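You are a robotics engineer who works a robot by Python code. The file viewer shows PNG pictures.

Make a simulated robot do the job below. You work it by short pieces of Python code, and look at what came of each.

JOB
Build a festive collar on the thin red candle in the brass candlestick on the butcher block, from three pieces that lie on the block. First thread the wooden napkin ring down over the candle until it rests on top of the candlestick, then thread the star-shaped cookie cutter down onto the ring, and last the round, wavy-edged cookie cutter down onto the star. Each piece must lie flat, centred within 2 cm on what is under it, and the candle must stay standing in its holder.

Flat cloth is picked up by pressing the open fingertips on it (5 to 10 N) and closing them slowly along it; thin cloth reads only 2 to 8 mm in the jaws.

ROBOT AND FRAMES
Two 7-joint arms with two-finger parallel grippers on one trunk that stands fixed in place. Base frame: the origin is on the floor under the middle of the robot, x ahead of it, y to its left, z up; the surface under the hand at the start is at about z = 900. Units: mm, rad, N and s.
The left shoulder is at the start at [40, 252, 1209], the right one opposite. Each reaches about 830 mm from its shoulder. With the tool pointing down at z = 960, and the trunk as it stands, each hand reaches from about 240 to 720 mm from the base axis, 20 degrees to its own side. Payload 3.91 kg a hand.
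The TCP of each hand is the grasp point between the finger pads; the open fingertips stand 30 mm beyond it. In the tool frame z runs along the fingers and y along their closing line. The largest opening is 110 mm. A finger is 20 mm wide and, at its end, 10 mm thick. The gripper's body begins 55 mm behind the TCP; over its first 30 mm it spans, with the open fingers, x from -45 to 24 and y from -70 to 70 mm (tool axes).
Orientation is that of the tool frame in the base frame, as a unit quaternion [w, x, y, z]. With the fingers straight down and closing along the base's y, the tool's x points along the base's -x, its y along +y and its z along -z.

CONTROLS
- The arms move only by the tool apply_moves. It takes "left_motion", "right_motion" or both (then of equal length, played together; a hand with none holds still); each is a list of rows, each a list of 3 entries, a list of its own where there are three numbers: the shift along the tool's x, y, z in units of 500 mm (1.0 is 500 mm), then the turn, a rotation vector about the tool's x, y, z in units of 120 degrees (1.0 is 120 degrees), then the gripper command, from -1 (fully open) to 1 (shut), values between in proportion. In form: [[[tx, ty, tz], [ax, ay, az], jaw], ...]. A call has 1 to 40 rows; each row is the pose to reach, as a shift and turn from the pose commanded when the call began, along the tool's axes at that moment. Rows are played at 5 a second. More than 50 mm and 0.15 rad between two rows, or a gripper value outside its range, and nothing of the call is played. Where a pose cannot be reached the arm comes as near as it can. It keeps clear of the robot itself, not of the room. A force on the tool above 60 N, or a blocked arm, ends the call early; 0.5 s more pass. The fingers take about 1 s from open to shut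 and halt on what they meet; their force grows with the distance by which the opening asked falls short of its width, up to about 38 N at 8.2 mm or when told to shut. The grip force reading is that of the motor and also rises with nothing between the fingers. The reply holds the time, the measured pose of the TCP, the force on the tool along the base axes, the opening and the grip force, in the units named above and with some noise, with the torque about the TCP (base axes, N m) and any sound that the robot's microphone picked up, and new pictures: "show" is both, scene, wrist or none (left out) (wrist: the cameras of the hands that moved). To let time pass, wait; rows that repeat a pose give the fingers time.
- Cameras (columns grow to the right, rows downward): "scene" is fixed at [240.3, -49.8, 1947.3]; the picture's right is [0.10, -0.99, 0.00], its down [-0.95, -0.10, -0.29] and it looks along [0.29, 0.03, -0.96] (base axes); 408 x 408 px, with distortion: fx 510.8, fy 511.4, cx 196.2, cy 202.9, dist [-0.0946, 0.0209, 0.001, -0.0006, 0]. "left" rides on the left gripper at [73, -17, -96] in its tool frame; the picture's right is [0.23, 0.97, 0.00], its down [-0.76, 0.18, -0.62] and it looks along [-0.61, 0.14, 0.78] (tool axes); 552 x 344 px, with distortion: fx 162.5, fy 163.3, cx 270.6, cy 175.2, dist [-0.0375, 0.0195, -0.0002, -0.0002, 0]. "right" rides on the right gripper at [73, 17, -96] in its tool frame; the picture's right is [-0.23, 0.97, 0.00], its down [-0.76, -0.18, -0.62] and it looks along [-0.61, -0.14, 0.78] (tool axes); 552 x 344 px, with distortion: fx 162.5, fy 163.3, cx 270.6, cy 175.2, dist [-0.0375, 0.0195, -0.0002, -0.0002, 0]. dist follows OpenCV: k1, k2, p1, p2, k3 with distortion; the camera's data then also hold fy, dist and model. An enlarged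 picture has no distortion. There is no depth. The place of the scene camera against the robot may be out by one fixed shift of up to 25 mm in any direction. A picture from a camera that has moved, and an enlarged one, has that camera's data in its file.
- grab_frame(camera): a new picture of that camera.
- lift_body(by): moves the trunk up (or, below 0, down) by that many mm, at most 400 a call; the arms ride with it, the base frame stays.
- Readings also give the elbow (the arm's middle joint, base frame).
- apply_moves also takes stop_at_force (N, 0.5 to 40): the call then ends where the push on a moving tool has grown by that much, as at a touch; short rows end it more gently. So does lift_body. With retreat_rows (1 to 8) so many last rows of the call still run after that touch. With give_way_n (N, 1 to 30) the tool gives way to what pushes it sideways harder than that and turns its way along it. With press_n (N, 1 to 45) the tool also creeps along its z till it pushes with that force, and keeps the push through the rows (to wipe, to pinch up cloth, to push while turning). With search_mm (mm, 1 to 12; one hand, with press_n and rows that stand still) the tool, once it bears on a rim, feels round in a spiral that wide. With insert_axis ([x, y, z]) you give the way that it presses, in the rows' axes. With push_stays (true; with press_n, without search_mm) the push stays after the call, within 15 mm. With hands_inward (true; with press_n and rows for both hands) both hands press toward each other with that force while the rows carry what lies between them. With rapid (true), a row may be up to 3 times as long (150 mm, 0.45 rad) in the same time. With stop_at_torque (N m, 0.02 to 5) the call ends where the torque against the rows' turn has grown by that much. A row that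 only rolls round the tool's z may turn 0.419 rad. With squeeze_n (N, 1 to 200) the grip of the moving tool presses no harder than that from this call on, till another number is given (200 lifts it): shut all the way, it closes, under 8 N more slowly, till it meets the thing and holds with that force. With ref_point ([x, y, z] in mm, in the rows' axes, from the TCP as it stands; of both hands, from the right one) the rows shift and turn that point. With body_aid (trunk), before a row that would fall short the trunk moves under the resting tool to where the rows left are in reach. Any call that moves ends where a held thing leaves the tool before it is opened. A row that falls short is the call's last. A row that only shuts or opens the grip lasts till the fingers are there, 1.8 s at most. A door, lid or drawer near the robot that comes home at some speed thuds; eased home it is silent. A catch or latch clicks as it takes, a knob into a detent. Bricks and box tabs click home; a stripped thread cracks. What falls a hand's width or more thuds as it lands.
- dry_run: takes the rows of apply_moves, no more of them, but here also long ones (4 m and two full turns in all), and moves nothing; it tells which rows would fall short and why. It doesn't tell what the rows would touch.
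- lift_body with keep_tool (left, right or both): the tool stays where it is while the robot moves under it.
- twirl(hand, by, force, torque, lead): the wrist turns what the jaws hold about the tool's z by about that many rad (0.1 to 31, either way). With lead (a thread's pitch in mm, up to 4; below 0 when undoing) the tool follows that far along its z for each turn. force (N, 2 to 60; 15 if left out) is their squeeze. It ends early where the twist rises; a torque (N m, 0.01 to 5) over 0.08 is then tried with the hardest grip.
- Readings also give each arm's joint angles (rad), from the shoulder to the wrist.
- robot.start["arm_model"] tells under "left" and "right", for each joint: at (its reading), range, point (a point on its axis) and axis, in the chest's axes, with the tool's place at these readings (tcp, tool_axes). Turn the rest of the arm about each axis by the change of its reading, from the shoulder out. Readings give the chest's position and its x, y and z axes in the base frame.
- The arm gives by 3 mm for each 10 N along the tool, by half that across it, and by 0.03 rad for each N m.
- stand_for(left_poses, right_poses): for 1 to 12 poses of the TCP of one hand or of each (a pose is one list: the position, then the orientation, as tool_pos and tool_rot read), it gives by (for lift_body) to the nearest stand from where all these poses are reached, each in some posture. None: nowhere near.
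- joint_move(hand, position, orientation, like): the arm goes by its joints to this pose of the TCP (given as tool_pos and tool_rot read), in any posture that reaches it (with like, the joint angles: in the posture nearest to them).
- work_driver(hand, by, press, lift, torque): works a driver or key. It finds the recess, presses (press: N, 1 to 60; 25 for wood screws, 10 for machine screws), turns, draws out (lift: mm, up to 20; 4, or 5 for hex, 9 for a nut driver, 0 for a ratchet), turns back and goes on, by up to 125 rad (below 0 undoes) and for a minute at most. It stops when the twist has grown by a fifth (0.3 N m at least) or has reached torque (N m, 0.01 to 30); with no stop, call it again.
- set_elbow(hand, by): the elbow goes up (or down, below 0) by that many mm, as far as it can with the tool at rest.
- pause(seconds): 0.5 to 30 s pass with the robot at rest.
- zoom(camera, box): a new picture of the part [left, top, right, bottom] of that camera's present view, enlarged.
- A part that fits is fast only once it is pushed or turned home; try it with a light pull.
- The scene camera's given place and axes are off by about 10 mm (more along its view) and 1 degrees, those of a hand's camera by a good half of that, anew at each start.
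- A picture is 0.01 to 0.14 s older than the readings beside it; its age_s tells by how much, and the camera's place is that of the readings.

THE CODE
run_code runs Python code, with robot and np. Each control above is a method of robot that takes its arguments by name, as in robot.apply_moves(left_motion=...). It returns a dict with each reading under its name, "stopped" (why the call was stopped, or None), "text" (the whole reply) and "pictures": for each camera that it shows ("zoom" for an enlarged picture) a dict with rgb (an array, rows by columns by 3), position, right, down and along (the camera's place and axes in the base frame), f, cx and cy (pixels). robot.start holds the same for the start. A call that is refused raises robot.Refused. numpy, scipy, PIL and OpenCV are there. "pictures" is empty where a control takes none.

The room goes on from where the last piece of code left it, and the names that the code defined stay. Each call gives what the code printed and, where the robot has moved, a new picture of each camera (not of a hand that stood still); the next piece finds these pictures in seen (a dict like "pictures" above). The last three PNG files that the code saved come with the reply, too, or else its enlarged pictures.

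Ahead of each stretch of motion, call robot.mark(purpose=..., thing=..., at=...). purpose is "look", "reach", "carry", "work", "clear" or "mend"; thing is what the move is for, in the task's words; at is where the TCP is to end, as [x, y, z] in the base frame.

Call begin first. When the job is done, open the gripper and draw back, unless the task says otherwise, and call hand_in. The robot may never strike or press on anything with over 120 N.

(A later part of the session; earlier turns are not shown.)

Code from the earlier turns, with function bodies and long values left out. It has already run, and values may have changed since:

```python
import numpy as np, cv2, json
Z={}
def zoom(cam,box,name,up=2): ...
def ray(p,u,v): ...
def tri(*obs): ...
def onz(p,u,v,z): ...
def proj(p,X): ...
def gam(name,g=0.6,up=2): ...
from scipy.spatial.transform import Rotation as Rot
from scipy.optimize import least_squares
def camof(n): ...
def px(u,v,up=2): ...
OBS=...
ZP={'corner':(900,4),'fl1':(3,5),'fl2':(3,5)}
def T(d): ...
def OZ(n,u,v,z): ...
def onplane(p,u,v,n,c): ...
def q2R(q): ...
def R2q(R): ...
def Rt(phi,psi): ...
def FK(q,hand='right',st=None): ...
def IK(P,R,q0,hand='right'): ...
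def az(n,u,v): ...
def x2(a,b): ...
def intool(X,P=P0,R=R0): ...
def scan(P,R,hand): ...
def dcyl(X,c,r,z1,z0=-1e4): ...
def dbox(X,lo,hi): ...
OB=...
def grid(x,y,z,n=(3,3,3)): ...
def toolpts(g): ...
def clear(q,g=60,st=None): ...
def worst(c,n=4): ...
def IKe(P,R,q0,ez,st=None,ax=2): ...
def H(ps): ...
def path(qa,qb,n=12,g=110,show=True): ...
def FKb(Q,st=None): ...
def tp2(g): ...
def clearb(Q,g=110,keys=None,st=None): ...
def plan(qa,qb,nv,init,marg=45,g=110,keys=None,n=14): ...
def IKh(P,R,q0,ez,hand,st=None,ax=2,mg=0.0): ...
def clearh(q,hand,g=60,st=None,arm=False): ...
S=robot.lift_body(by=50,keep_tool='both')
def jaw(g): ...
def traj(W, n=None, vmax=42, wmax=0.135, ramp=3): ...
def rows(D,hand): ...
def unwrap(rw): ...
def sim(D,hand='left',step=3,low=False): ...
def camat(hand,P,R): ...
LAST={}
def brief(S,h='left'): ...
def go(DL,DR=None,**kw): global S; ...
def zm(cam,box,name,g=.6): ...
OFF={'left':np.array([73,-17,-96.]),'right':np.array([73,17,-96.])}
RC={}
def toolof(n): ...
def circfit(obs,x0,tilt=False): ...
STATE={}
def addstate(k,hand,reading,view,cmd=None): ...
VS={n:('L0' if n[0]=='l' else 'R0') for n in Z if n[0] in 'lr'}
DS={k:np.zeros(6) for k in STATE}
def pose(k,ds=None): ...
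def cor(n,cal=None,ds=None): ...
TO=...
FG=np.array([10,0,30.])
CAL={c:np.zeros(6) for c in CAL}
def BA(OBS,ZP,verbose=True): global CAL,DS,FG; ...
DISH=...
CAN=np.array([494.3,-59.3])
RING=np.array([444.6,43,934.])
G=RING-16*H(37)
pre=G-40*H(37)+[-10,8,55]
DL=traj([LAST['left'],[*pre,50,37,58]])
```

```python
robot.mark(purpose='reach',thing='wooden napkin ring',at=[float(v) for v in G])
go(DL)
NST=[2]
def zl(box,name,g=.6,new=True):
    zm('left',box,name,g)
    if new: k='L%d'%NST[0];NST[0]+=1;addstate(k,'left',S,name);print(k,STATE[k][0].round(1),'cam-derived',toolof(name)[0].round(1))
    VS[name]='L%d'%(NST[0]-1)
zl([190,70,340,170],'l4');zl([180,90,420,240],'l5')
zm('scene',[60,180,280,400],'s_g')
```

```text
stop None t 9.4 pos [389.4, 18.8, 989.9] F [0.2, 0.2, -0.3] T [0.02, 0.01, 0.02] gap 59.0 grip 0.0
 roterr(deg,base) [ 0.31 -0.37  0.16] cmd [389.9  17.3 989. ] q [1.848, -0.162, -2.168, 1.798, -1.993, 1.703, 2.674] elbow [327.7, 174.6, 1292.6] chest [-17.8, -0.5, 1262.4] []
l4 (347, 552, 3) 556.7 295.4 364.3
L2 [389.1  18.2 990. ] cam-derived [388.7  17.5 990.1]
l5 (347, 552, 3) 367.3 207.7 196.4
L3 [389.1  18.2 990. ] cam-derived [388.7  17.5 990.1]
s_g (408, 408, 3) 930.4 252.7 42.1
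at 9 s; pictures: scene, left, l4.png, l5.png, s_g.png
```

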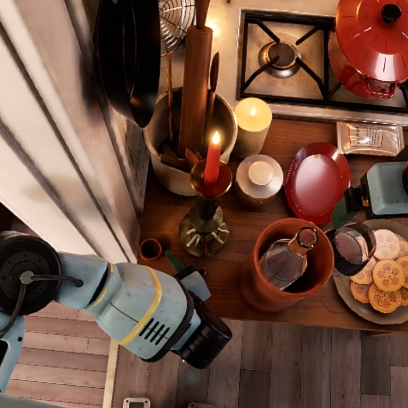

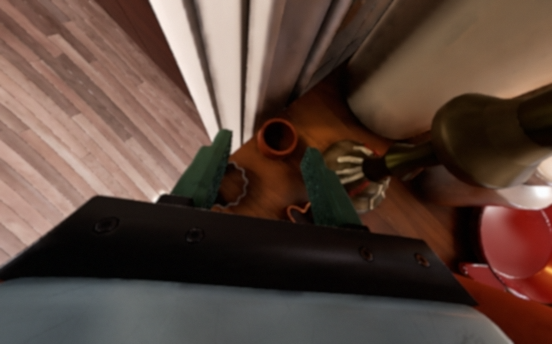

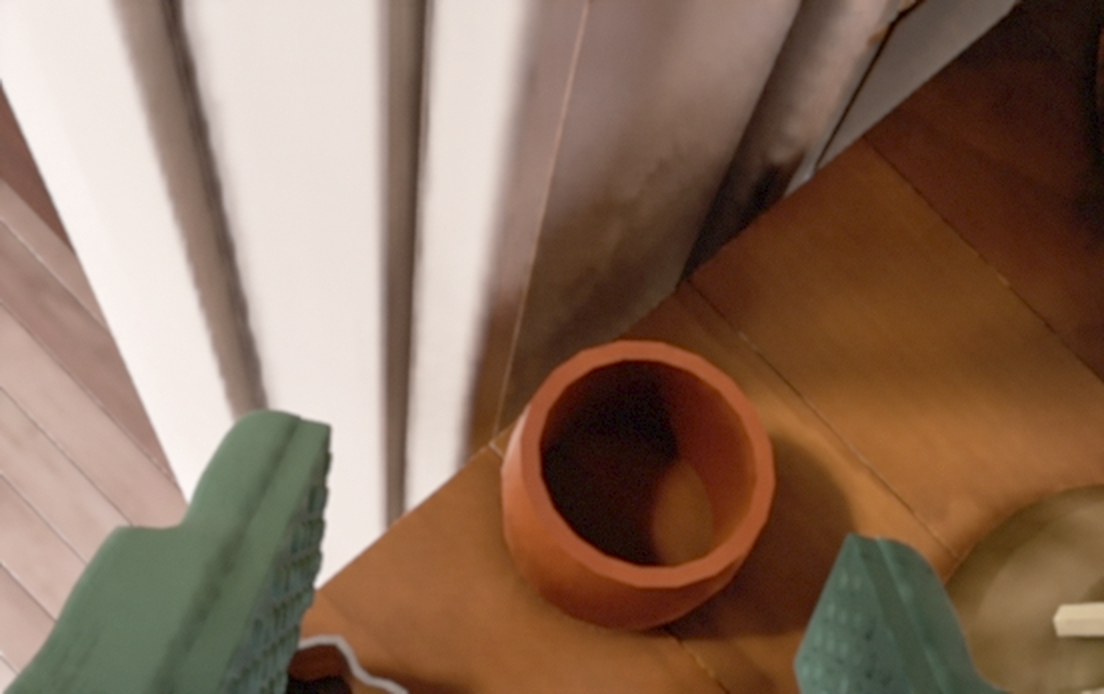

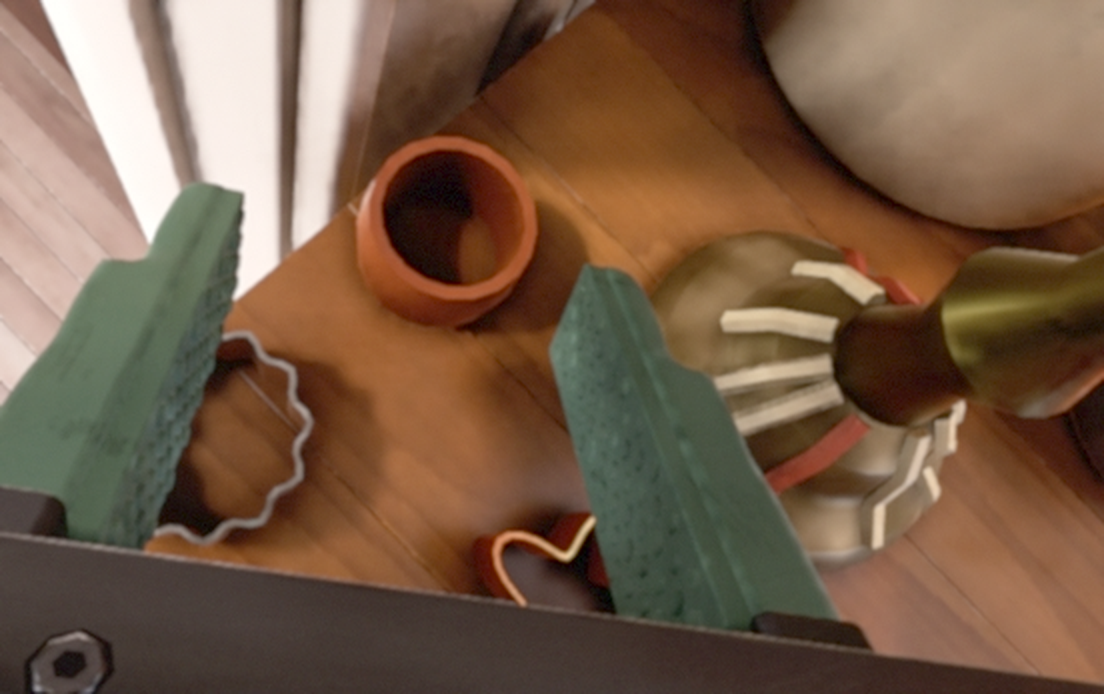

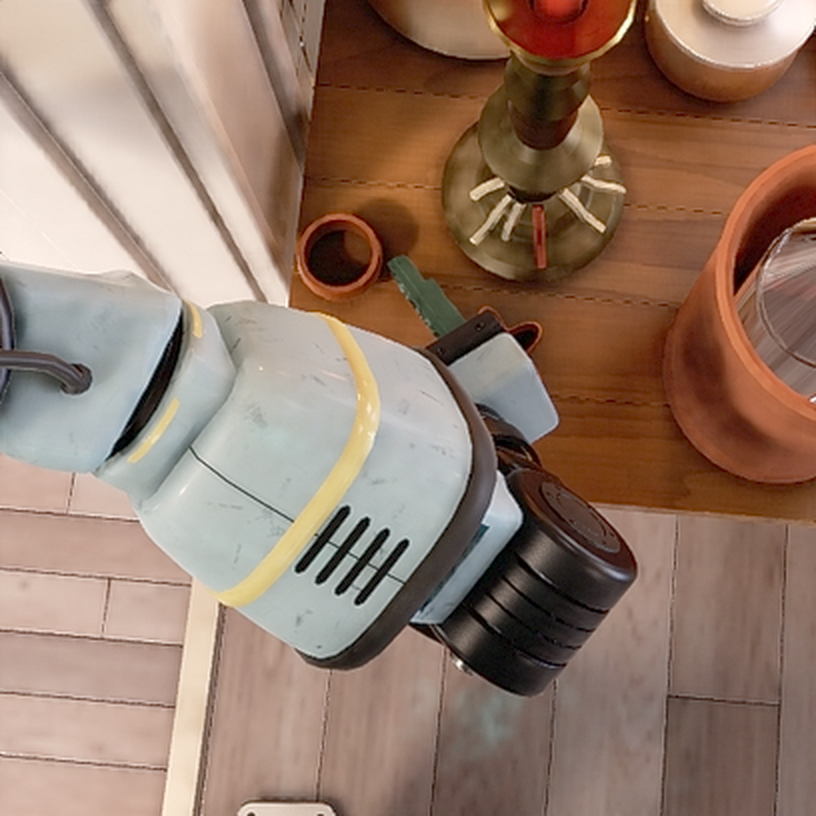

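```python
VS['l5']='L2';STATE.pop('L3');NST[0]=3
OBS['ringtop']['l4']=(647,465);OBS['i2']['l5']=(568,556);OBS['wax3']={'l3':(526,43),'l5':(723,322),'s_p':(565,32),'l2':(377,534)}
OBS.pop('t96')
TO+=[('l4',(330,427),'L2',1,-29.5),('l4',(848,534),'L2',1,29.5),('l4',(794,665),'L2',-1,29.5),('s_g',(388,262),'L2',1,29.5)]
PT=BA(OBS,ZP)
RI={'l4':[(541,455),(755,470),(635,361),(660,567),(570,385),(720,390),(580,536),(730,535)],'l3':[(191,190),(341,188),(262,120),(275,257)],'r5':[(424,590),(531,530),(500,501),(455,619)],'s_p':[(150,170),(319,172),(236,90),(232,256)]}
print('ring inner top',circfit(RI,[444,43,925,18]))
for z in (912,):
    for uv in [(502,490),(520,570),(570,615),(640,629)]: p=OZ('l4',*uv,z);print(p,np.hypot(*(p-PT['ringtop'])[:2]))
print('frame corner',x2(az('l4',495,200),az('l2',677,690)),x2(az('l4',495,200),az('r5',1100,660)),x2(az('l4',545,200),az('l2',677,690)))
print('table edge',OZ('l4',490,447,900),OZ('l4',685,280,900),OZ('l3',158,60,900))
```

```text
cost 29.690614674562237 [ 9.591  0.789 29.873]
{'scene': array([-2.296, 11.033, 23.396,  0.005,  0.023,  0.008]), 'right': array([ 3.621,  2.115,  2.973, -0.007, -0.002,  0.009]), 'left': array([ 0.338,  1.073, 12.263, -0.   ,  0.005,  0.005])}
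{'L0': array([-0.143,  0.075,  0.186,  0.001,  0.   , -0.   ]), 'R0': array([ 0.249, -0.409, -0.032, -0.001, -0.   , -0.   ]), 'L1': array([-0.136, -0.275, -0.256, -0.001,  0.   ,  0.001]), 'R1': array([ 0.145,  0.353,  0.118,  0.001, -0.   , -0.   ]), 'L2': array([-0.085,  0.249,  0.142,  0.   ,  0.   ,  0.   ])}
[ 0.3 -0.1  0.3  0.6  0.3 -0.2 -0.3  0.4 -0.1  0.3 -0.3  0.5 -0.2 -0.2  0.2  0.  -0.5  0.3 -0.1 -0.1 -1.5  0.2 -0.7 -0.1  0.3  0.3 -0.3 -0.3 -0.5 -0.6  0.6
  0.6  1.1 -0.8  0.8  0.   0.4 -0.5  0.2  0.5]
t168 [372.2 -43.7 921.9] [0.6, 0.4, 0.5, 0.8, 0.4]
t21 [423.5 -40.4 918.4] [0.5, 0.2, 0.1, 0.5, 0.3]
t-45 [416.2 -69.3 920.7] [0.5, 0.6, 0.6, 0.8]
t-124 [384.  -71.7 921.1] [0.2, 0.6, 0.6, 0.2]
i1 [389.3 -38.7 921.2] [0.3, 0.3, 0.2, 0.4, 0.3]
i2 [405.6 -37.5 921.2] [0.3, 0.4, 0.1, 0.0, 0.4, 0.3]
i3 [411.8 -52.5 921.1] [0.4, 0.2, 0.1, 0.4]
i4 [399.  -63.4 920.5] [0.1, 0.3, 0.2, 0.4]
i5 [385.4 -54.7 920.2] [0.4, 0.3, 0.4, 0.1, 0.4]
corner [326.4  69.  898.4] [0.3, 0.1, 0.4, 0.1, 0.1]
wax [449.3 -67.9 913.2] [0.1, 0.3, 0.2, 0.0]
wax2 [460.1 -29.6 914.6] [0.6, 0.4, 0.3, 0.2]
fl1 [435.7 203.8   3. ] [0.4, 0.4]
fl2 [434.5 233.5   3.3] [0.4, 0.4]
ctop [ 494.4  -59.5 1347.3] [0.0, 0.0]
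hole [ 494.1  -59.6 1223.2] [0.0, 0.0]
ringtop [444.5  42.8 924.9] [0.7, 0.4, 0.9, 0.6, 0.2, 0.1]
wax3 [485.  -27.  918.7] [0.1, 0.2, 0.1, 0.1]
ring inner top (array([445.01,  42.62, 925.26,  18.32]), np.float64(1.4))
[427.6  58.5 912. ] 23.135512298165416
[419.7  45.8 912. ] 25.03526753843512
[420.6  34.1 912. ] 25.464244686823246
[428.1  24.1 912. ] 24.869534216362414
frame corner [443.9  82.5] [446.5  84.7] [454.9  81.6]
table edge [436.3  69.  900. ] [491.3  69.8 900. ] [491.3  69.3 900. ]
at 9 s; pictures: none, as the robot has not moved
```

```python
RING=np.array([444.8,42.7,931.7]);G=RING-15.5*H(37)+[0.4,-0.6,0]
DL=traj([LAST['left'],[*(G-16*H(37)+[0,0,24]),50,37,58],[*G,50,37,58]],vmax=16,ramp=2);print(len(DL));sim(DL,step=1);print(robot.dry_run(left_motion=rows(DL,'left'))['text'])
robot.mark(purpose='reach',thing='wooden napkin ring',at=[float(v) for v in G])
go(DL)
zl([195,100,345,200],'l6')
```

```text
6
0 [395.  18. 984.  50.  37.  58.] [ 1.84 -0.16 -2.18  1.77 -2.    1.68  2.66] 0.0 [ 326.  174. 1290.] [('chest', 5), ('wavy', 35), ('frame', 40)]
1 [406.  19. 974.  50.  37.  58.] [ 1.82 -0.16 -2.2   1.73 -2.02  1.66  2.64] 0.0 [ 326.  174. 1283.] [('chest', 6), ('wavy', 27), ('stick', 33)]
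2 [415.  22. 962.  50.  37.  58.] [ 1.8  -0.16 -2.22  1.7  -2.05  1.63  2.62] 0.0 [ 327.  175. 1276.] [('chest', 6), ('stick', 23), ('wavy', 24)]
3 [423.  25. 950.  50.  37.  58.] [ 1.77 -0.16 -2.25  1.66 -2.07  1.61  2.61] 0.0 [ 327.  175. 1268.] [('chest', 7), ('stick', 17), ('frame', 18)]
4 [430.  30. 938.  50.  37.  58.] [ 1.75 -0.16 -2.27  1.63 -2.09  1.58  2.61] 0.0 [ 328.  177. 1260.] [('chest', 8), ('frame', 10), ('stick', 10)]
5 [433.  33. 932.  50.  37.  58.] [ 1.74 -0.15 -2.28  1.62 -2.1   1.57  2.61] 0.0 [ 328.  178. 1256.] [('table', 5), ('frame', 6), ('chest', 9)]
every row is in reach
stop None t 11.0 pos [434.2, 34.0, 933.3] F [-1.2, -0.2, 0.1] T [-0.03, 0.01, -0.02] gap 59.0 grip 0.2
 roterr(deg,base) [ 0.22 -0.25  0.24] cmd [432.8  32.8 931.7] q [1.696, -0.122, -2.232, 1.618, -2.147, 1.623, 2.574] elbow [327.2, 184.6, 1245.3] chest [-18.4, -0.3, 1262.9] []
l6 (347, 552, 3) 559.7 277.9 260.7
L3 [433.1  32.9 934.2] cam-derived [432.   31.9 935. ]
at 11 s; pictures: scene, left, l6.png
```

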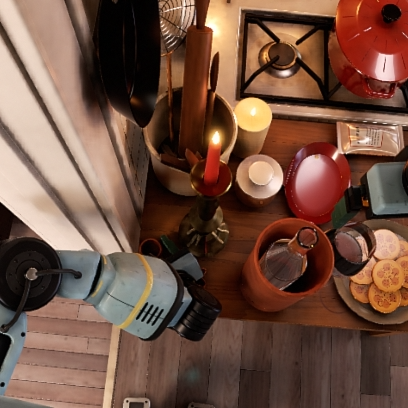

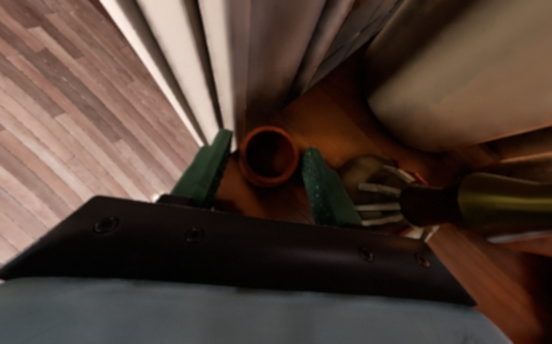

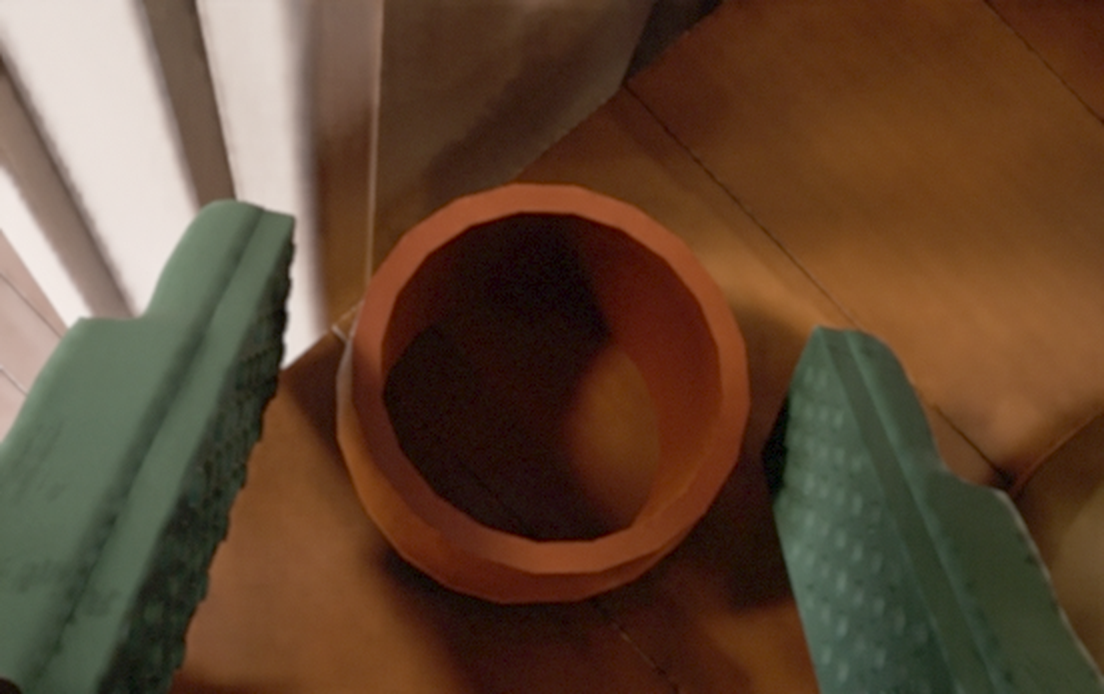

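```python
L6=[(381,365),(720,375),(548,213),(570,541),(425,258),(665,265),(440,493),(680,470),(393,300),(700,310)]
def circ1(n,L,r,x0,tilt=False):
    p=cor(n)
    def f(x):
        nn=np.array([x[3],x[4],1.]) if tilt else np.array([0,0,1.]);nn/=np.linalg.norm(nn)
        return [np.linalg.norm(onplane(p,*px(*uv),nn,nn@x[:3])-x[:3])-r for uv in L]
    s=least_squares(f,np.r_[x0,[0,0] if tilt else []]);return s.x,np.abs(s.fun).max()
c,e=circ1('l6',L6,18.3,[444,43,925]);P,R=pose(VS['l6']);print(c,e,'rel: ahead',(c-P)@H(37),'left',(c-P)@H(127),'up',(c-P)[2])
print(circfit({**RI,'l6':L6},[444,43,925,18]))
print('bottom inner',circ1('l6',[(430,325),(400,360),(620,350),(652,400),(658,460),(640,510)],18.3,[444,43,900]))
print('plank joints',T({'l6':(334,327),'l4':(490,446),'r2':(703,535)}),T({'l6':(624,80),'l4':(686,277),'l3':(158,60)}),T({'l6':(624,80),'l4':(686,277)}))
```

```text
[445.544  42.842 926.525] 0.869384941981437 rel: ahead 15.91304926714843 left 0.4013006754334685 up -7.630146423402834
(array([445.23,  42.68, 925.59,  18.37]), np.float64(1.83))
bottom inner (array([445.459,  42.375, 901.653]), np.float64(0.2012487618584231))
plank joints (array([443.3,  74.2, 884.8]), [1.8, 1.1, 2.8]) (array([489. ,  68.6, 905.2]), [0.9, 0.5, 0.4]) (array([516.6,  80.5, 863.6]), [0.0, 0.0])
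at 11 s; pictures: none, as the robot has not moved
```

```python
w=LAST['left'].copy();w[5]=0
go(np.array([w]),squeeze_n=25)
zl([195,100,345,200],'l7')
# plan the carry
PS=-25
HO=np.array([15.9,0.0])
def tcp_for(xy,z,ps,ho): return np.r_[xy,z]-ho[0]*H(ps)-ho[1]*H(ps+90)
CAN=np.array([494.4,-59.5])
top=tcp_for(CAN,1422,PS,HO);print(top)
DL=traj([LAST['left'],[*(G-12*H(37)+[-4,0,32]),50,37,0],[385,15,1030,50,22,0],[385,-8,1200,50,-10,0],[405,-22,1370,50,PS,0],[445,-38,1420,50,PS,0],[*top,50,PS,0]],vmax=36);print(len(DL))
DD=DL.copy();DD[:,5]=46;sim(DD,step=1);print(robot.dry_run(left_motion=rows(DL,'left'))['text'])
```

```text
stop None t 11.8 pos [433.9, 32.3, 933.9] F [0.0, 0.8, 0.2] T [-0.02, 0.01, 0.0] gap 48.1 grip 22.8
 roterr(deg,base) [ 0.22 -0.25  0.24] cmd [432.8  32.8 931.7] q [1.696, -0.124, -2.232, 1.614, -2.147, 1.623, 2.574] elbow [327.2, 184.6, 1245.3] chest [-18.4, -0.5, 1262.9] []
l7 (347, 552, 3) 559.7 277.9 260.7
L4 [433.3  32.7 934. ] cam-derived [432.7  33.  934. ]
[ 479.99  -52.78 1422.  ]
18
0 [428.  30. 942.  50.  37.  46.] [ 1.71 -0.12 -2.22  1.64 -2.13  1.64  2.58] 0.0 [ 329.  188. 1251.] [('frame', 11), ('chest', 13), ('table', 16)]
1 [419.  25. 964.  50.  37.  46.] [ 1.75 -0.12 -2.18  1.7  -2.1   1.68  2.59] 0.0 [ 330.  188. 1265.] [('chest', 12), ('frame', 21), ('stick', 28)]
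2 [401.  20. 994.  50.  33.  46.] [ 1.82 -0.1  -2.14  1.82 -2.09  1.71  2.59] 0.0 [ 329.  192. 1288.] [('chest', 12), ('frame', 37), ('wavy', 46)]
3 [ 387.   17. 1017.   50.   25.   46.] [ 1.89 -0.08 -2.12  1.95 -2.12  1.69  2.55] 0.0 [ 328.  201. 1311.] [('chest', 14), ('frame', 38), ('stick', 55)]
4 [ 385.   12. 1050.   50.   18.   46.] [ 1.97 -0.03 -2.08  2.05 -2.14  1.65  2.47] 0.0 [ 324.  215. 1339.] [('chest', 17), ('frame', 42), ('stick', 53)]
5 [ 385.    7. 1085.   50.   10.   46.] [ 2.06  0.03 -2.03  2.12 -2.15  1.59  2.35] 0.0 [ 317.  234. 1368.] [('chest', 22), ('frame', 48), ('stick', 50)]
6 [ 385.    2. 1121.   50.    3.   46.] [ 2.13  0.09 -1.98  2.18 -2.15  1.51  2.23] 0.0 [ 308.  255. 1393.] [('chest', 29), ('stick', 50), ('frame', 52)]
7 [ 385.   -3. 1156.   50.   -4.   46.] [ 2.2   0.16 -1.92  2.21 -2.13  1.44  2.1 ] 0.0 [ 297.  278. 1414.] [('chest', 38), ('stick', 51), ('frame', 57)]
8 [ 385.   -7. 1192.   50.   -9.   46.] [ 2.26  0.23 -1.86  2.21 -2.08  1.37  1.96] 0.0 [ 285.  298. 1431.] [('chest', 46), ('stick', 53), ('frame', 62)]
9 [ 386.  -10. 1228.   50.  -14.   46.] [ 2.3   0.28 -1.8   2.2  -2.01  1.31  1.82] 0.0 [ 273.  316. 1444.] [('stick', 54), ('chest', 54), ('head', 57)]
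10 [ 388.  -13. 1263.   50.  -18.   46.] [ 2.34  0.33 -1.74  2.16 -1.93  1.26  1.67] 0.0 [ 262.  333. 1454.] [('head', 42), ('stick', 57), ('chest', 62)]
11 [ 392.  -15. 1299.   50.  -21.   46.] [ 2.37  0.37 -1.69  2.11 -1.84  1.22  1.52] 0.0 [ 253.  345. 1460.] [('head', 31), ('frame', 58), ('pan', 67)]
12 [ 398.  -18. 1334.   50.  -24.   46.] [ 2.39  0.39 -1.64  2.03 -1.75  1.2   1.38] 0.0 [ 246.  349. 1466.] [('head', 35), ('frame', 52), ('pan', 56)]
13 [ 405.  -22. 1369.   50.  -25.   46.] [ 2.42  0.38 -1.6   1.93 -1.67  1.22  1.26] 0.0 [ 241.  346. 1473.] [('head', 42), ('frame', 49), ('pan', 52)]
14 [ 420.  -28. 1400.   50.  -25.   46.] [ 2.43  0.34 -1.57  1.8  -1.61  1.23  1.16] 0.0 [ 240.  335. 1479.] [('pan', 44), ('frame', 44), ('stick', 45)]
15 [ 447.  -39. 1420.   50.  -25.   46.] [ 2.42  0.29 -1.57  1.65 -1.59  1.23  1.06] 0.0 [ 246.  317. 1479.] [('stick', 32), ('pan', 33), ('frame', 43)]
16 [ 469.  -48. 1422.   50.  -25.   46.] [ 2.39  0.24 -1.58  1.55 -1.6   1.22  1.  ] 0.0 [ 253.  302. 1475.] [('stick', 18), ('pan', 19), ('frame', 42)]
17 [ 480.  -53. 1422.   50.  -25.   46.] [ 2.38  0.22 -1.58  1.5  -1.6   1.21  0.97] 0.0 [ 257.  295. 1472.] [('pan', 11), ('stick', 16), ('frame', 41)]
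every row is in reach
at 12 s; pictures: scene, left, l7.png
```

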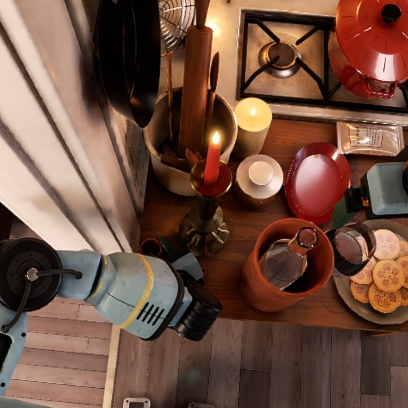

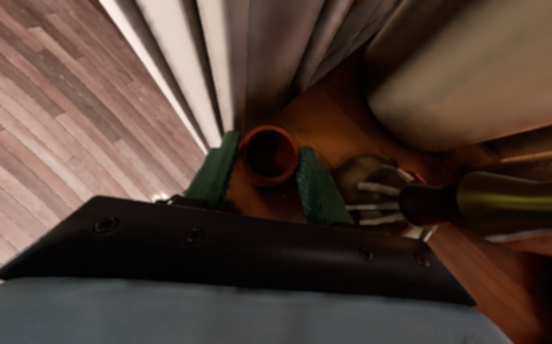

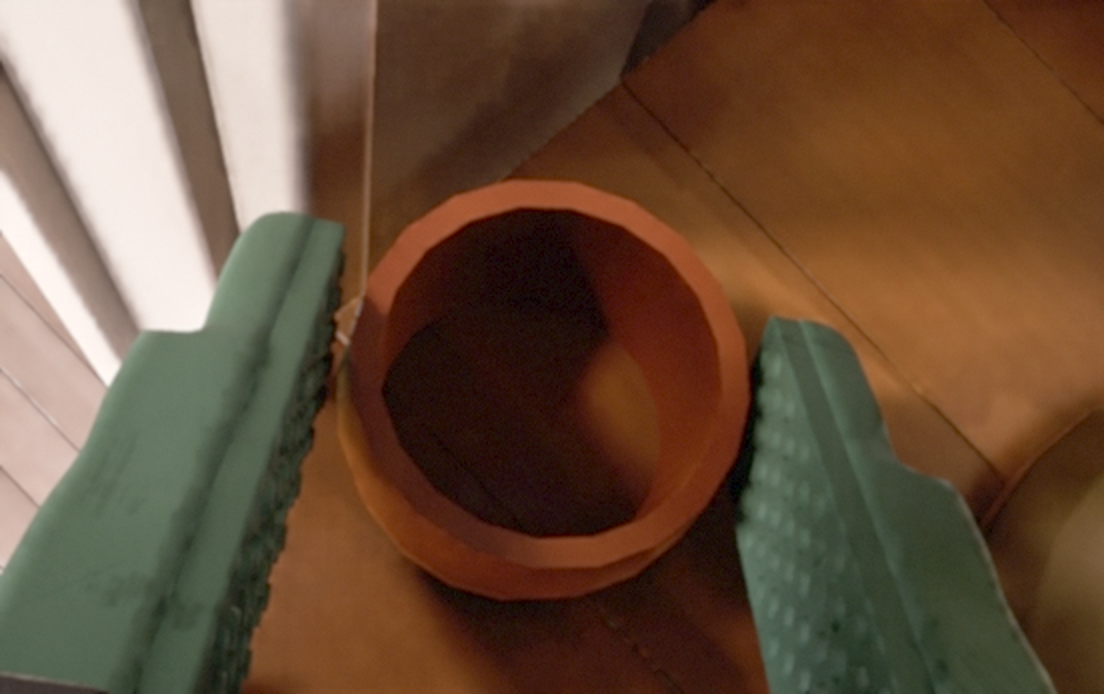

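```python
PO={'r4':[(625,690),(660,615),(700,578),(770,548),(860,522),(1000,511),(1100,515)],'s_wall':[(535,482),(570,430),(594,300),(598,150),(500,420),(475,330),(463,150)],'rpan':[(545,115),(620,107),(720,118),(850,150),(1000,205)]}
th=np.linspace(0,2*np.pi,2000)
def f(x):
    C=x[:3]+x[3]*np.c_[np.cos(th),0*th,np.sin(th)]@Rot.from_rotvec([x[4],0,x[5]]).as_matrix().T;r=[]
    for n,L in PO.items():
        for uv in L:
            o,d=ray(cor(n),*px(*uv));V=C-o;r.append(np.linalg.norm(V-np.outer(V@d,d),axis=1).min())
    return np.r_[r,x[4:]*20]
s=least_squares(f,[610,25,1450,130,0,0]);print(s.x,s.fun.round(1))
```

```text
[ 586.266   33.686 1413.353   99.625   -0.102    0.008] [ 0.5  0.4  0.7  0.3  0.1  0.3  0.7  0.1  0.3  0.4  0.1  1.2  0.6  0.3  0.3  0.2  0.1  0.4  0.5 -2.   0.2]
at 12 s; pictures: none, as the robot has not moved
```

```python
OB['pan']=lambda X:dbox(X,[486,28,1312],[690,80,1800])
PS=-18;HO=np.array([16.2,0.0]);top=tcp_for(CAN,1422,PS,HO)
DL=traj([LAST['left'],[*(G-12*H(37)+[-4,0,32]),50,37,0],[385,15,1030,50,24,0],[385,-10,1200,50,-4,0],[405,-27,1370,50,PS,0],[445,-42,1420,50,PS,0],[*top,50,PS,0]],vmax=34,ramp=4)
print(robot.dry_run(left_motion=rows(DL,'left'))['text'])
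robot.mark(purpose='carry',thing='wooden napkin ring',at=[float(top[0]),float(top[1]),1259.])
go(DL)
zl([195,100,345,200],'l8')
zm('scene',[165,95,265,205],'s_8',.8)
zm('right',[370,110,552,300],'r8',.8);VS['r8']='R1';print(Z['r8']['position'],Z['r4']['position'],S['right_tool_pos'])
```

```text
every row is in reach
stop None t 16.2 pos [476.9, -56.1, 1423.0] F [-0.5, -0.6, -0.3] T [-0.02, 0.02, 0.02] gap 47.8 grip 22.4
 roterr(deg,base) [ 0.07 -0.08  0.39] cmd [ 479.   -54.5 1422. ] q [2.379, 0.166, -1.56, 1.477, -1.665, 1.316, 1.101] elbow [256.1, 276.1, 1472.5] chest [-17.4, 0.2, 1262.7] []
l8 (347, 552, 3) 559.7 277.9 260.7
L5 [ 477.1  -56.5 1422.8] cam-derived [ 477.4  -56.9 1422.5]
s_8 (408, 408, 3) 1884.0 133.9 400.2
r8 (347, 552, 3) 292.8 -3.5 118.6
[ 349.1 -266.7 1455.3] [ 348.6 -266.6 1455.5] [423.7, -275.2, 1359.6]
at 16 s; pictures: scene, left, l8.png, s_8.png, r8.png
```

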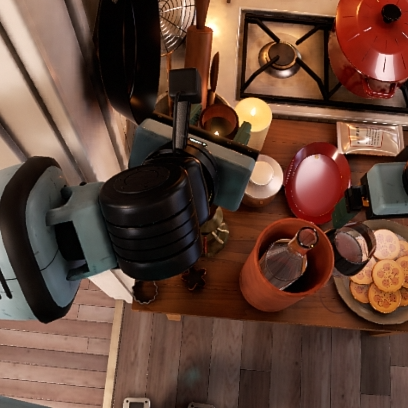

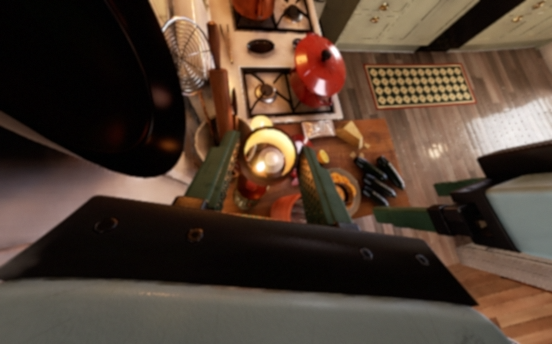

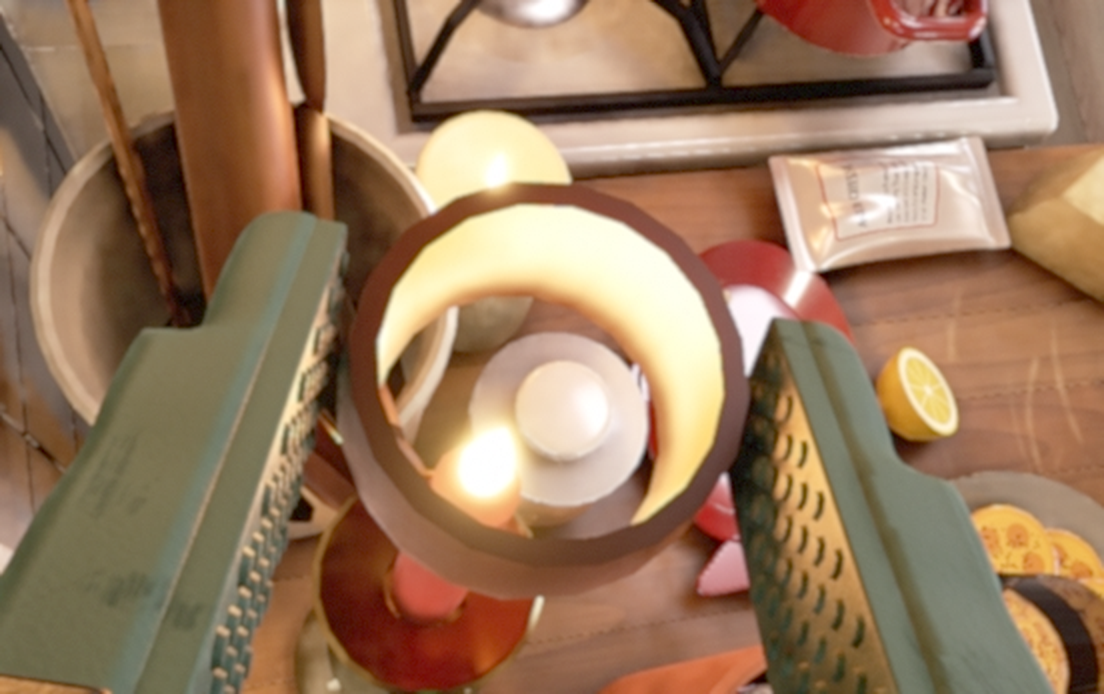

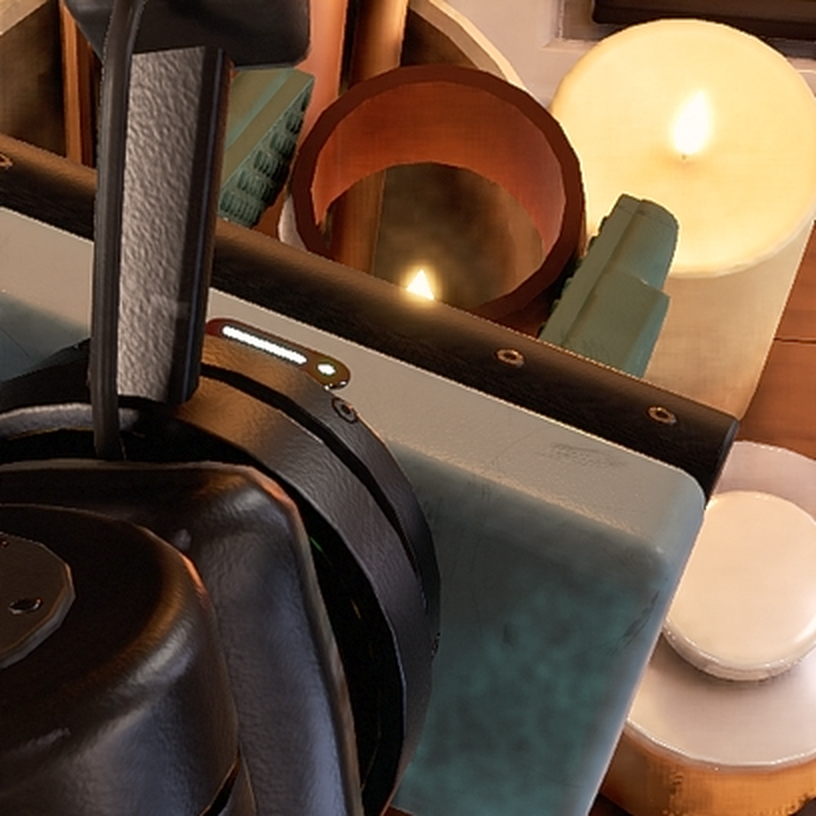

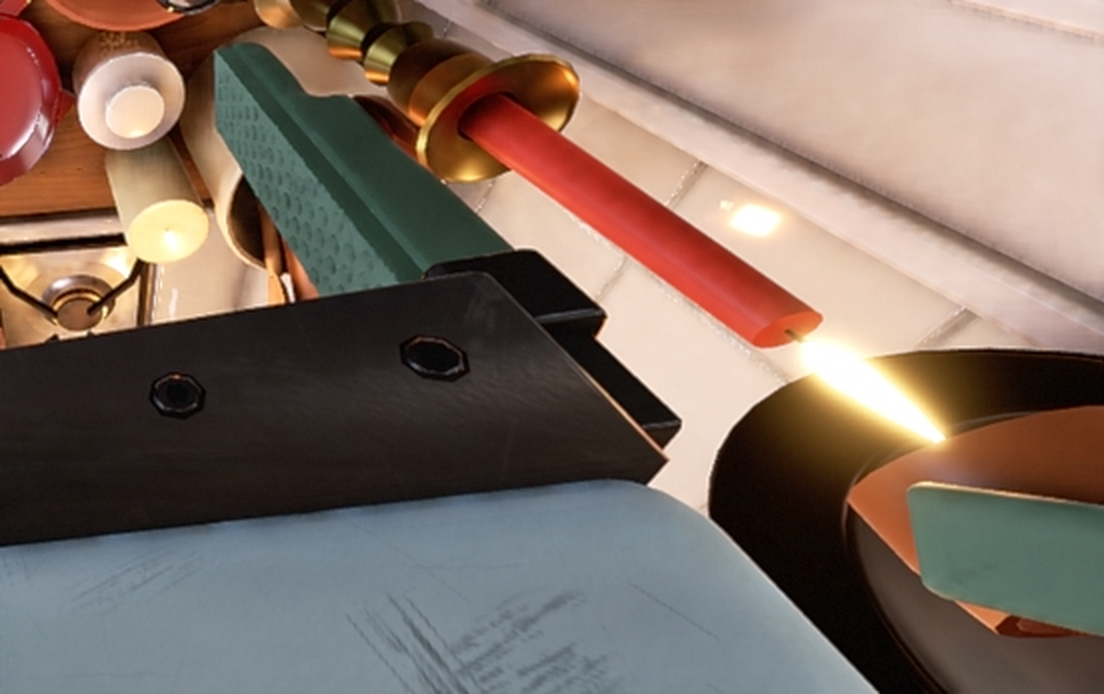

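```python
L8=[(378,365),(722,370),(545,206),(570,538),(420,255),(670,258),(440,490),(685,468)]
B8=[(430,320),(510,295),(580,314),(625,358),(650,430),(645,495),(395,360)]
S8=[(310,192),(564,205),(440,82),(350,112),(530,120),(535,272),(325,245)]
SB8=[(335,200),(420,163),(490,180),(530,220),(543,255)]
c,e=circ1('l8',L8,18.4,[494,-59,1415]);b,e2=circ1('l8',B8,18.3,[494,-59,1390]);print('left cam top',c,e,'bottom',b,e2)
print('both',circfit({'l8':L8,'s_8':S8},[494,-59,1415,18]),circfit({'l8':B8,'s_8':SB8},[494,-59,1390,18]))
print('candle by left cam: top',OZ('l8',476,483,1347.3),'hole',OZ('l8',428,583,1223.2),'dish',circ1('l8',[(314,590),(330,645),(380,688),(490,680),(535,625),(543,600),(330,520)],31,[494,-59,1228]))
print('flame',T({'s_8':(421,268),'r8':(943,441)}),T({'s_top':(428,115),'r4':(980,660)}))
```

```text
left cam top [ 492.551  -60.905 1416.251] 0.6101970557287686 bottom [ 492.714  -60.815 1389.523] 0.4744343686118846
both (array([ 492.31,  -60.6 , 1415.32,   18.62]), np.float64(0.91)) (array([ 491.83,  -60.25, 1390.92,   18.14]), np.float64(0.81))
candle by left cam: top [ 495.3  -60.4 1347.3] hole [ 495.2  -60.6 1223.2] dish (array([ 495.006,  -60.73 , 1228.597]), np.float64(0.44861823904275155))
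flame (array([ 495.1,  -59. , 1381.2]), [0.8, 0.8]) (array([ 494.5,  -59.4, 1383.3]), [0.1, 0.1])
at 16 s; pictures: none, as the robot has not moved
```

```python
w=LAST['left'].copy();a=w+[2,0.5,-30,0,0,0];b=a.copy();b[2]=1271
go(traj([w,a,b],vmax=16))
zl([195,100,345,200],'l9')
zm('scene',[165,125,255,215],'s_9',.7)
zm('right',[370,100,490,180],'r9',.7);VS['r9']='R1'
```

```text
stop None t 19.0 pos [479.4, -52.2, 1272.6] F [0.2, 0.0, -0.8] T [0.02, 0.0, 0.01] gap 47.8 grip 22.4
 roterr(deg,base) [ 0.04 -0.29  0.4 ] cmd [ 481.  -54. 1271.] q [2.232, 0.215, -1.742, 1.791, -1.941, 1.182, 1.433] elbow [285.2, 294.7, 1423.6] chest [-16.3, 0.5, 1263.4] []
l9 (347, 552, 3) 559.7 277.9 260.7
L6 [ 478.8  -53.5 1273. ] cam-derived [ 478.2  -54.9 1273.4]
s_9 (408, 408, 3) 2307.7 141.3 353.1
r9 (347, 552, 3) 695.3 -410.2 325.4
at 19 s; pictures: scene, left, l9.png, s_9.png, r9.png
```

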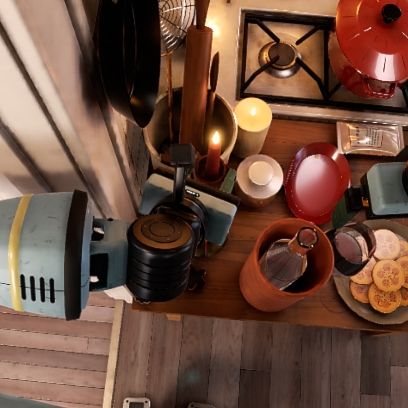

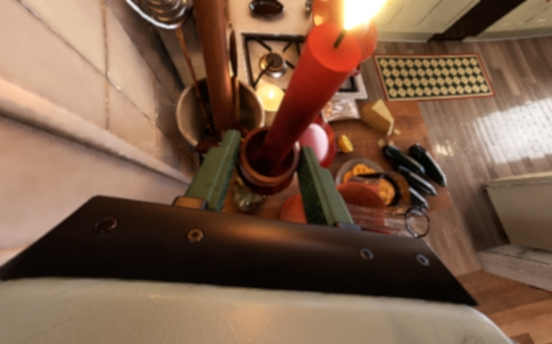

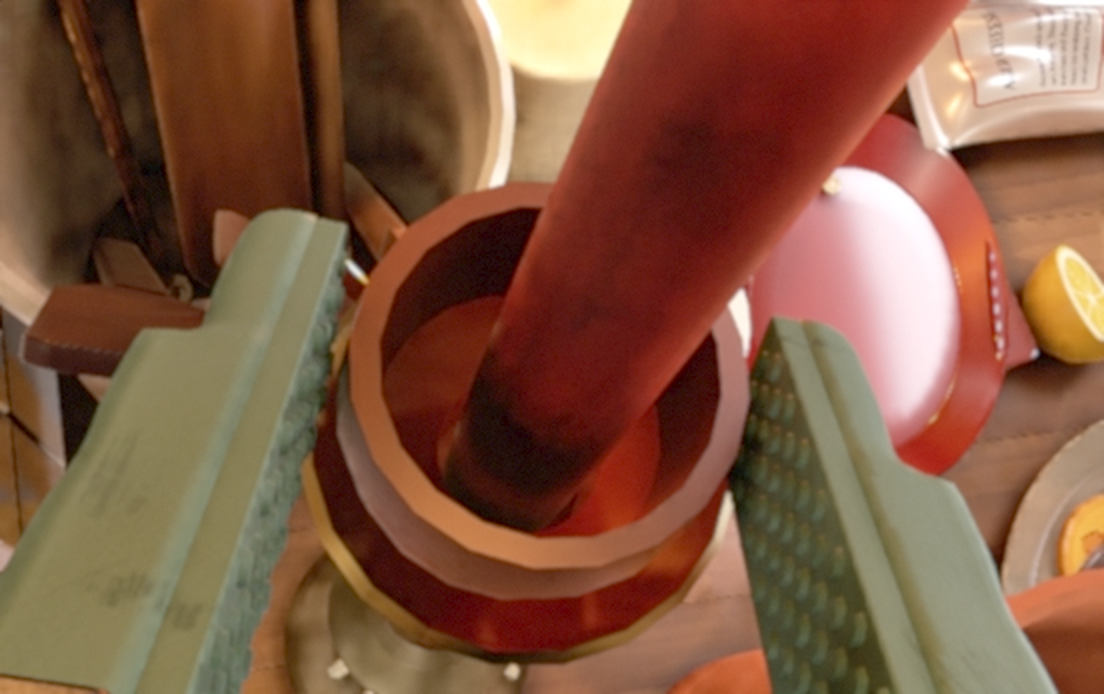

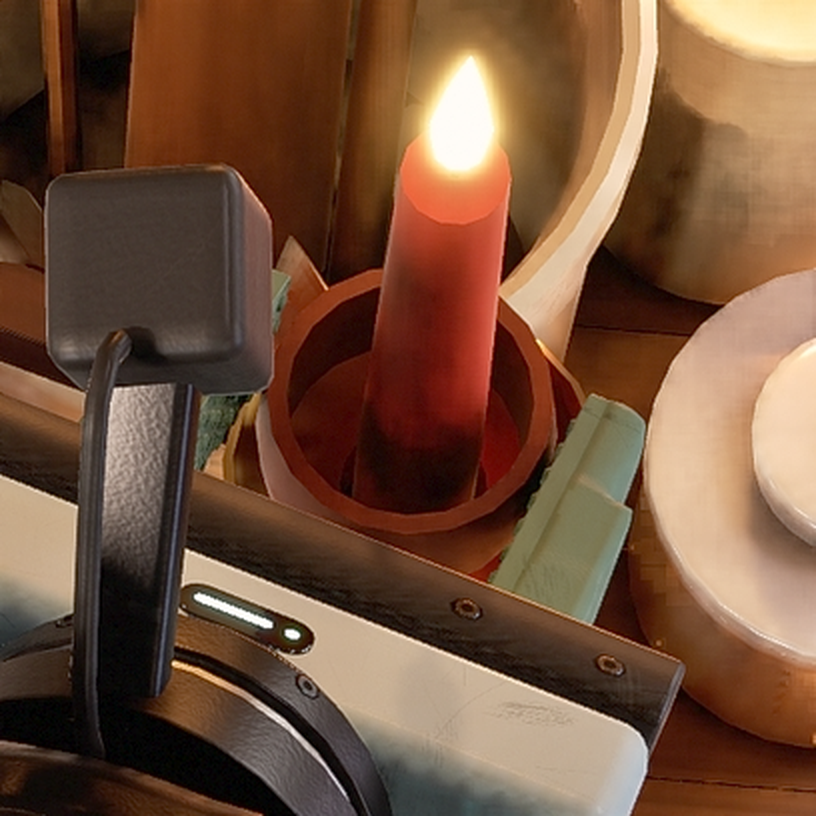

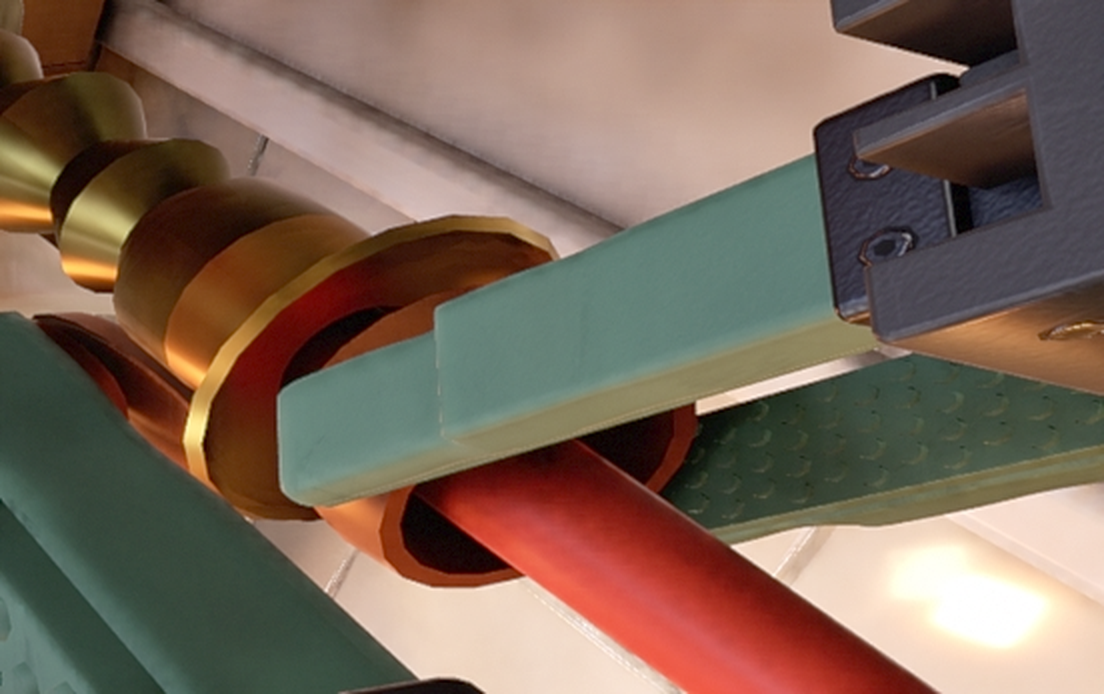

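```python
L9=[(382,360),(719,375),(520,208),(570,538),(425,254),(440,490),(683,465),(393,297)]
S9=[(285,400),(536,410),(410,514),(330,315),(320,480),(500,480),(515,345)]
print('left cam ring top',circ1('l9',L9,18.3,[494,-59,1265]),'bottom',circ1('l9',[(430,320),(500,296),(395,360),(659,460),(640,510),(655,410)],18.3,[494,-59,1240]))
print('dish',circ1('l9',[(302,470),(320,540),(360,598),(425,647),(500,661),(580,656),(660,620),(720,545),(735,500)],31,[494,-59,1228]))
print('scene ring',circfit({'s_9':S9,'r9':[(400,525),(415,560),(470,572),(672,430),(655,475)]},[494,-59,1265,18]),'ctop',OZ('s_9',456,173,1347.3),OZ('s_top',411,245,1347.3))
p=seen['left'];Z['l9f']=p;VS['l9f']=VS['l9'];print('top by left',tri((cor('l9f'),333,47),(cor('l8'),*px(476,483))),tri((cor('l9f'),333,47),(cor('s_9'),*px(456,173))))
```

```text
left cam ring top (array([ 494.399,  -58.035, 1265.508]), np.float64(0.7011753123898892)) bottom (array([ 493.623,  -57.847, 1242.149]), np.float64(0.1387391571142338))
dish (array([ 495.365,  -60.693, 1229.435]), np.float64(0.6010314803793051))
scene ring (array([ 493.51,  -57.15, 1263.81,   18.86]), np.float64(0.41)) ctop [ 494.3  -59.5 1347.3] [ 494.3  -59.5 1347.3]
top by left (array([ 495.2,  -60.4, 1347.5]), [0.0, 0.0]) (array([ 493.7,  -59.4, 1348.7]), [0.1, 0.1])
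at 19 s; pictures: none, as the robot has not moved
```

```python
w=LAST['left'].copy()
D=np.array([w+[1.1*min(1,d/6),-2.5*min(1,d/6),-d,0,0,0] for d in [3,6,8.5,10.5,11.5,12.3,13.1,13.9,14.7,15.5,16.3]])
go(D,stop_at_force=2.5);print(S['text'][:600])
zl([195,100,345,200],'l10')
zm('scene',[165,125,255,215],'s_10',.7)
zm('right',[370,100,490,180],'r10',.7);VS['r10']='R1'
```

```text
stop stopped in row 3 (left hand): the force on the tool changed by as much as was asked; the commanded pose now lies on the row's line, as far along as the tool got t 20.1 pos [480.3, -55.1, 1269.7] F [-0.7, 0.4, 0.6] T [0.02, 0.0, 0.01] gap 47.8 grip 22.7
 roterr(deg,base) [0. 0. 0.] cmd [ 480.3  -55.1 1269.7] q [2.224, 0.206, -1.745, 1.785, -1.95, 1.182, 1.436] elbow [290.5, 287.1, 1422.4] chest [-16.5, 0.5, 1263.4] []
clock: 20.1
left_tool_pos: [480.3, -55.1, 1269.7]
left_tool_rot: [0.064, 0.895, -0.138, 0.418]
left_contact_force: [-0.7, 0.4, 0.6]
left_wrist_torque: [0.02, 0.0, 0.01]
left_finger_gap: 47.8
left_grasp_force: 22.7
left_joint angles: [2.224, 0.206, -1.745, 1.785, -1.95, 1.182, 1.436]
left_elbow: [290.5, 287.1, 1422.4]
right_tool_pos: [423.6, -275.1, 1359.4]
right_tool_rot: [0.001, -0.069, 0.998, 0.001]
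right_contact_force: [0.1, -0.6, -0.6]
right_wrist_torque: [-0.01, 0.03, 0.0]
right_finger_gap: 109.9
right_grasp_force: 0.0
right_joint angles: [2.41, 0.747, -1.745, 1.489, -1.065, 1.923, -2.494
l10 (347, 552, 3) 559.7 277.9 260.7
L7 [ 479.6  -55.5 1268.9] cam-derived [ 479.   -55.8 1268. ]
s_10 (408, 408, 3) 2307.7 141.3 353.1
r10 (347, 552, 3) 695.3 -410.2 325.4
at 20 s; pictures: scene, left, l10.png, s_10.png, r10.png
```

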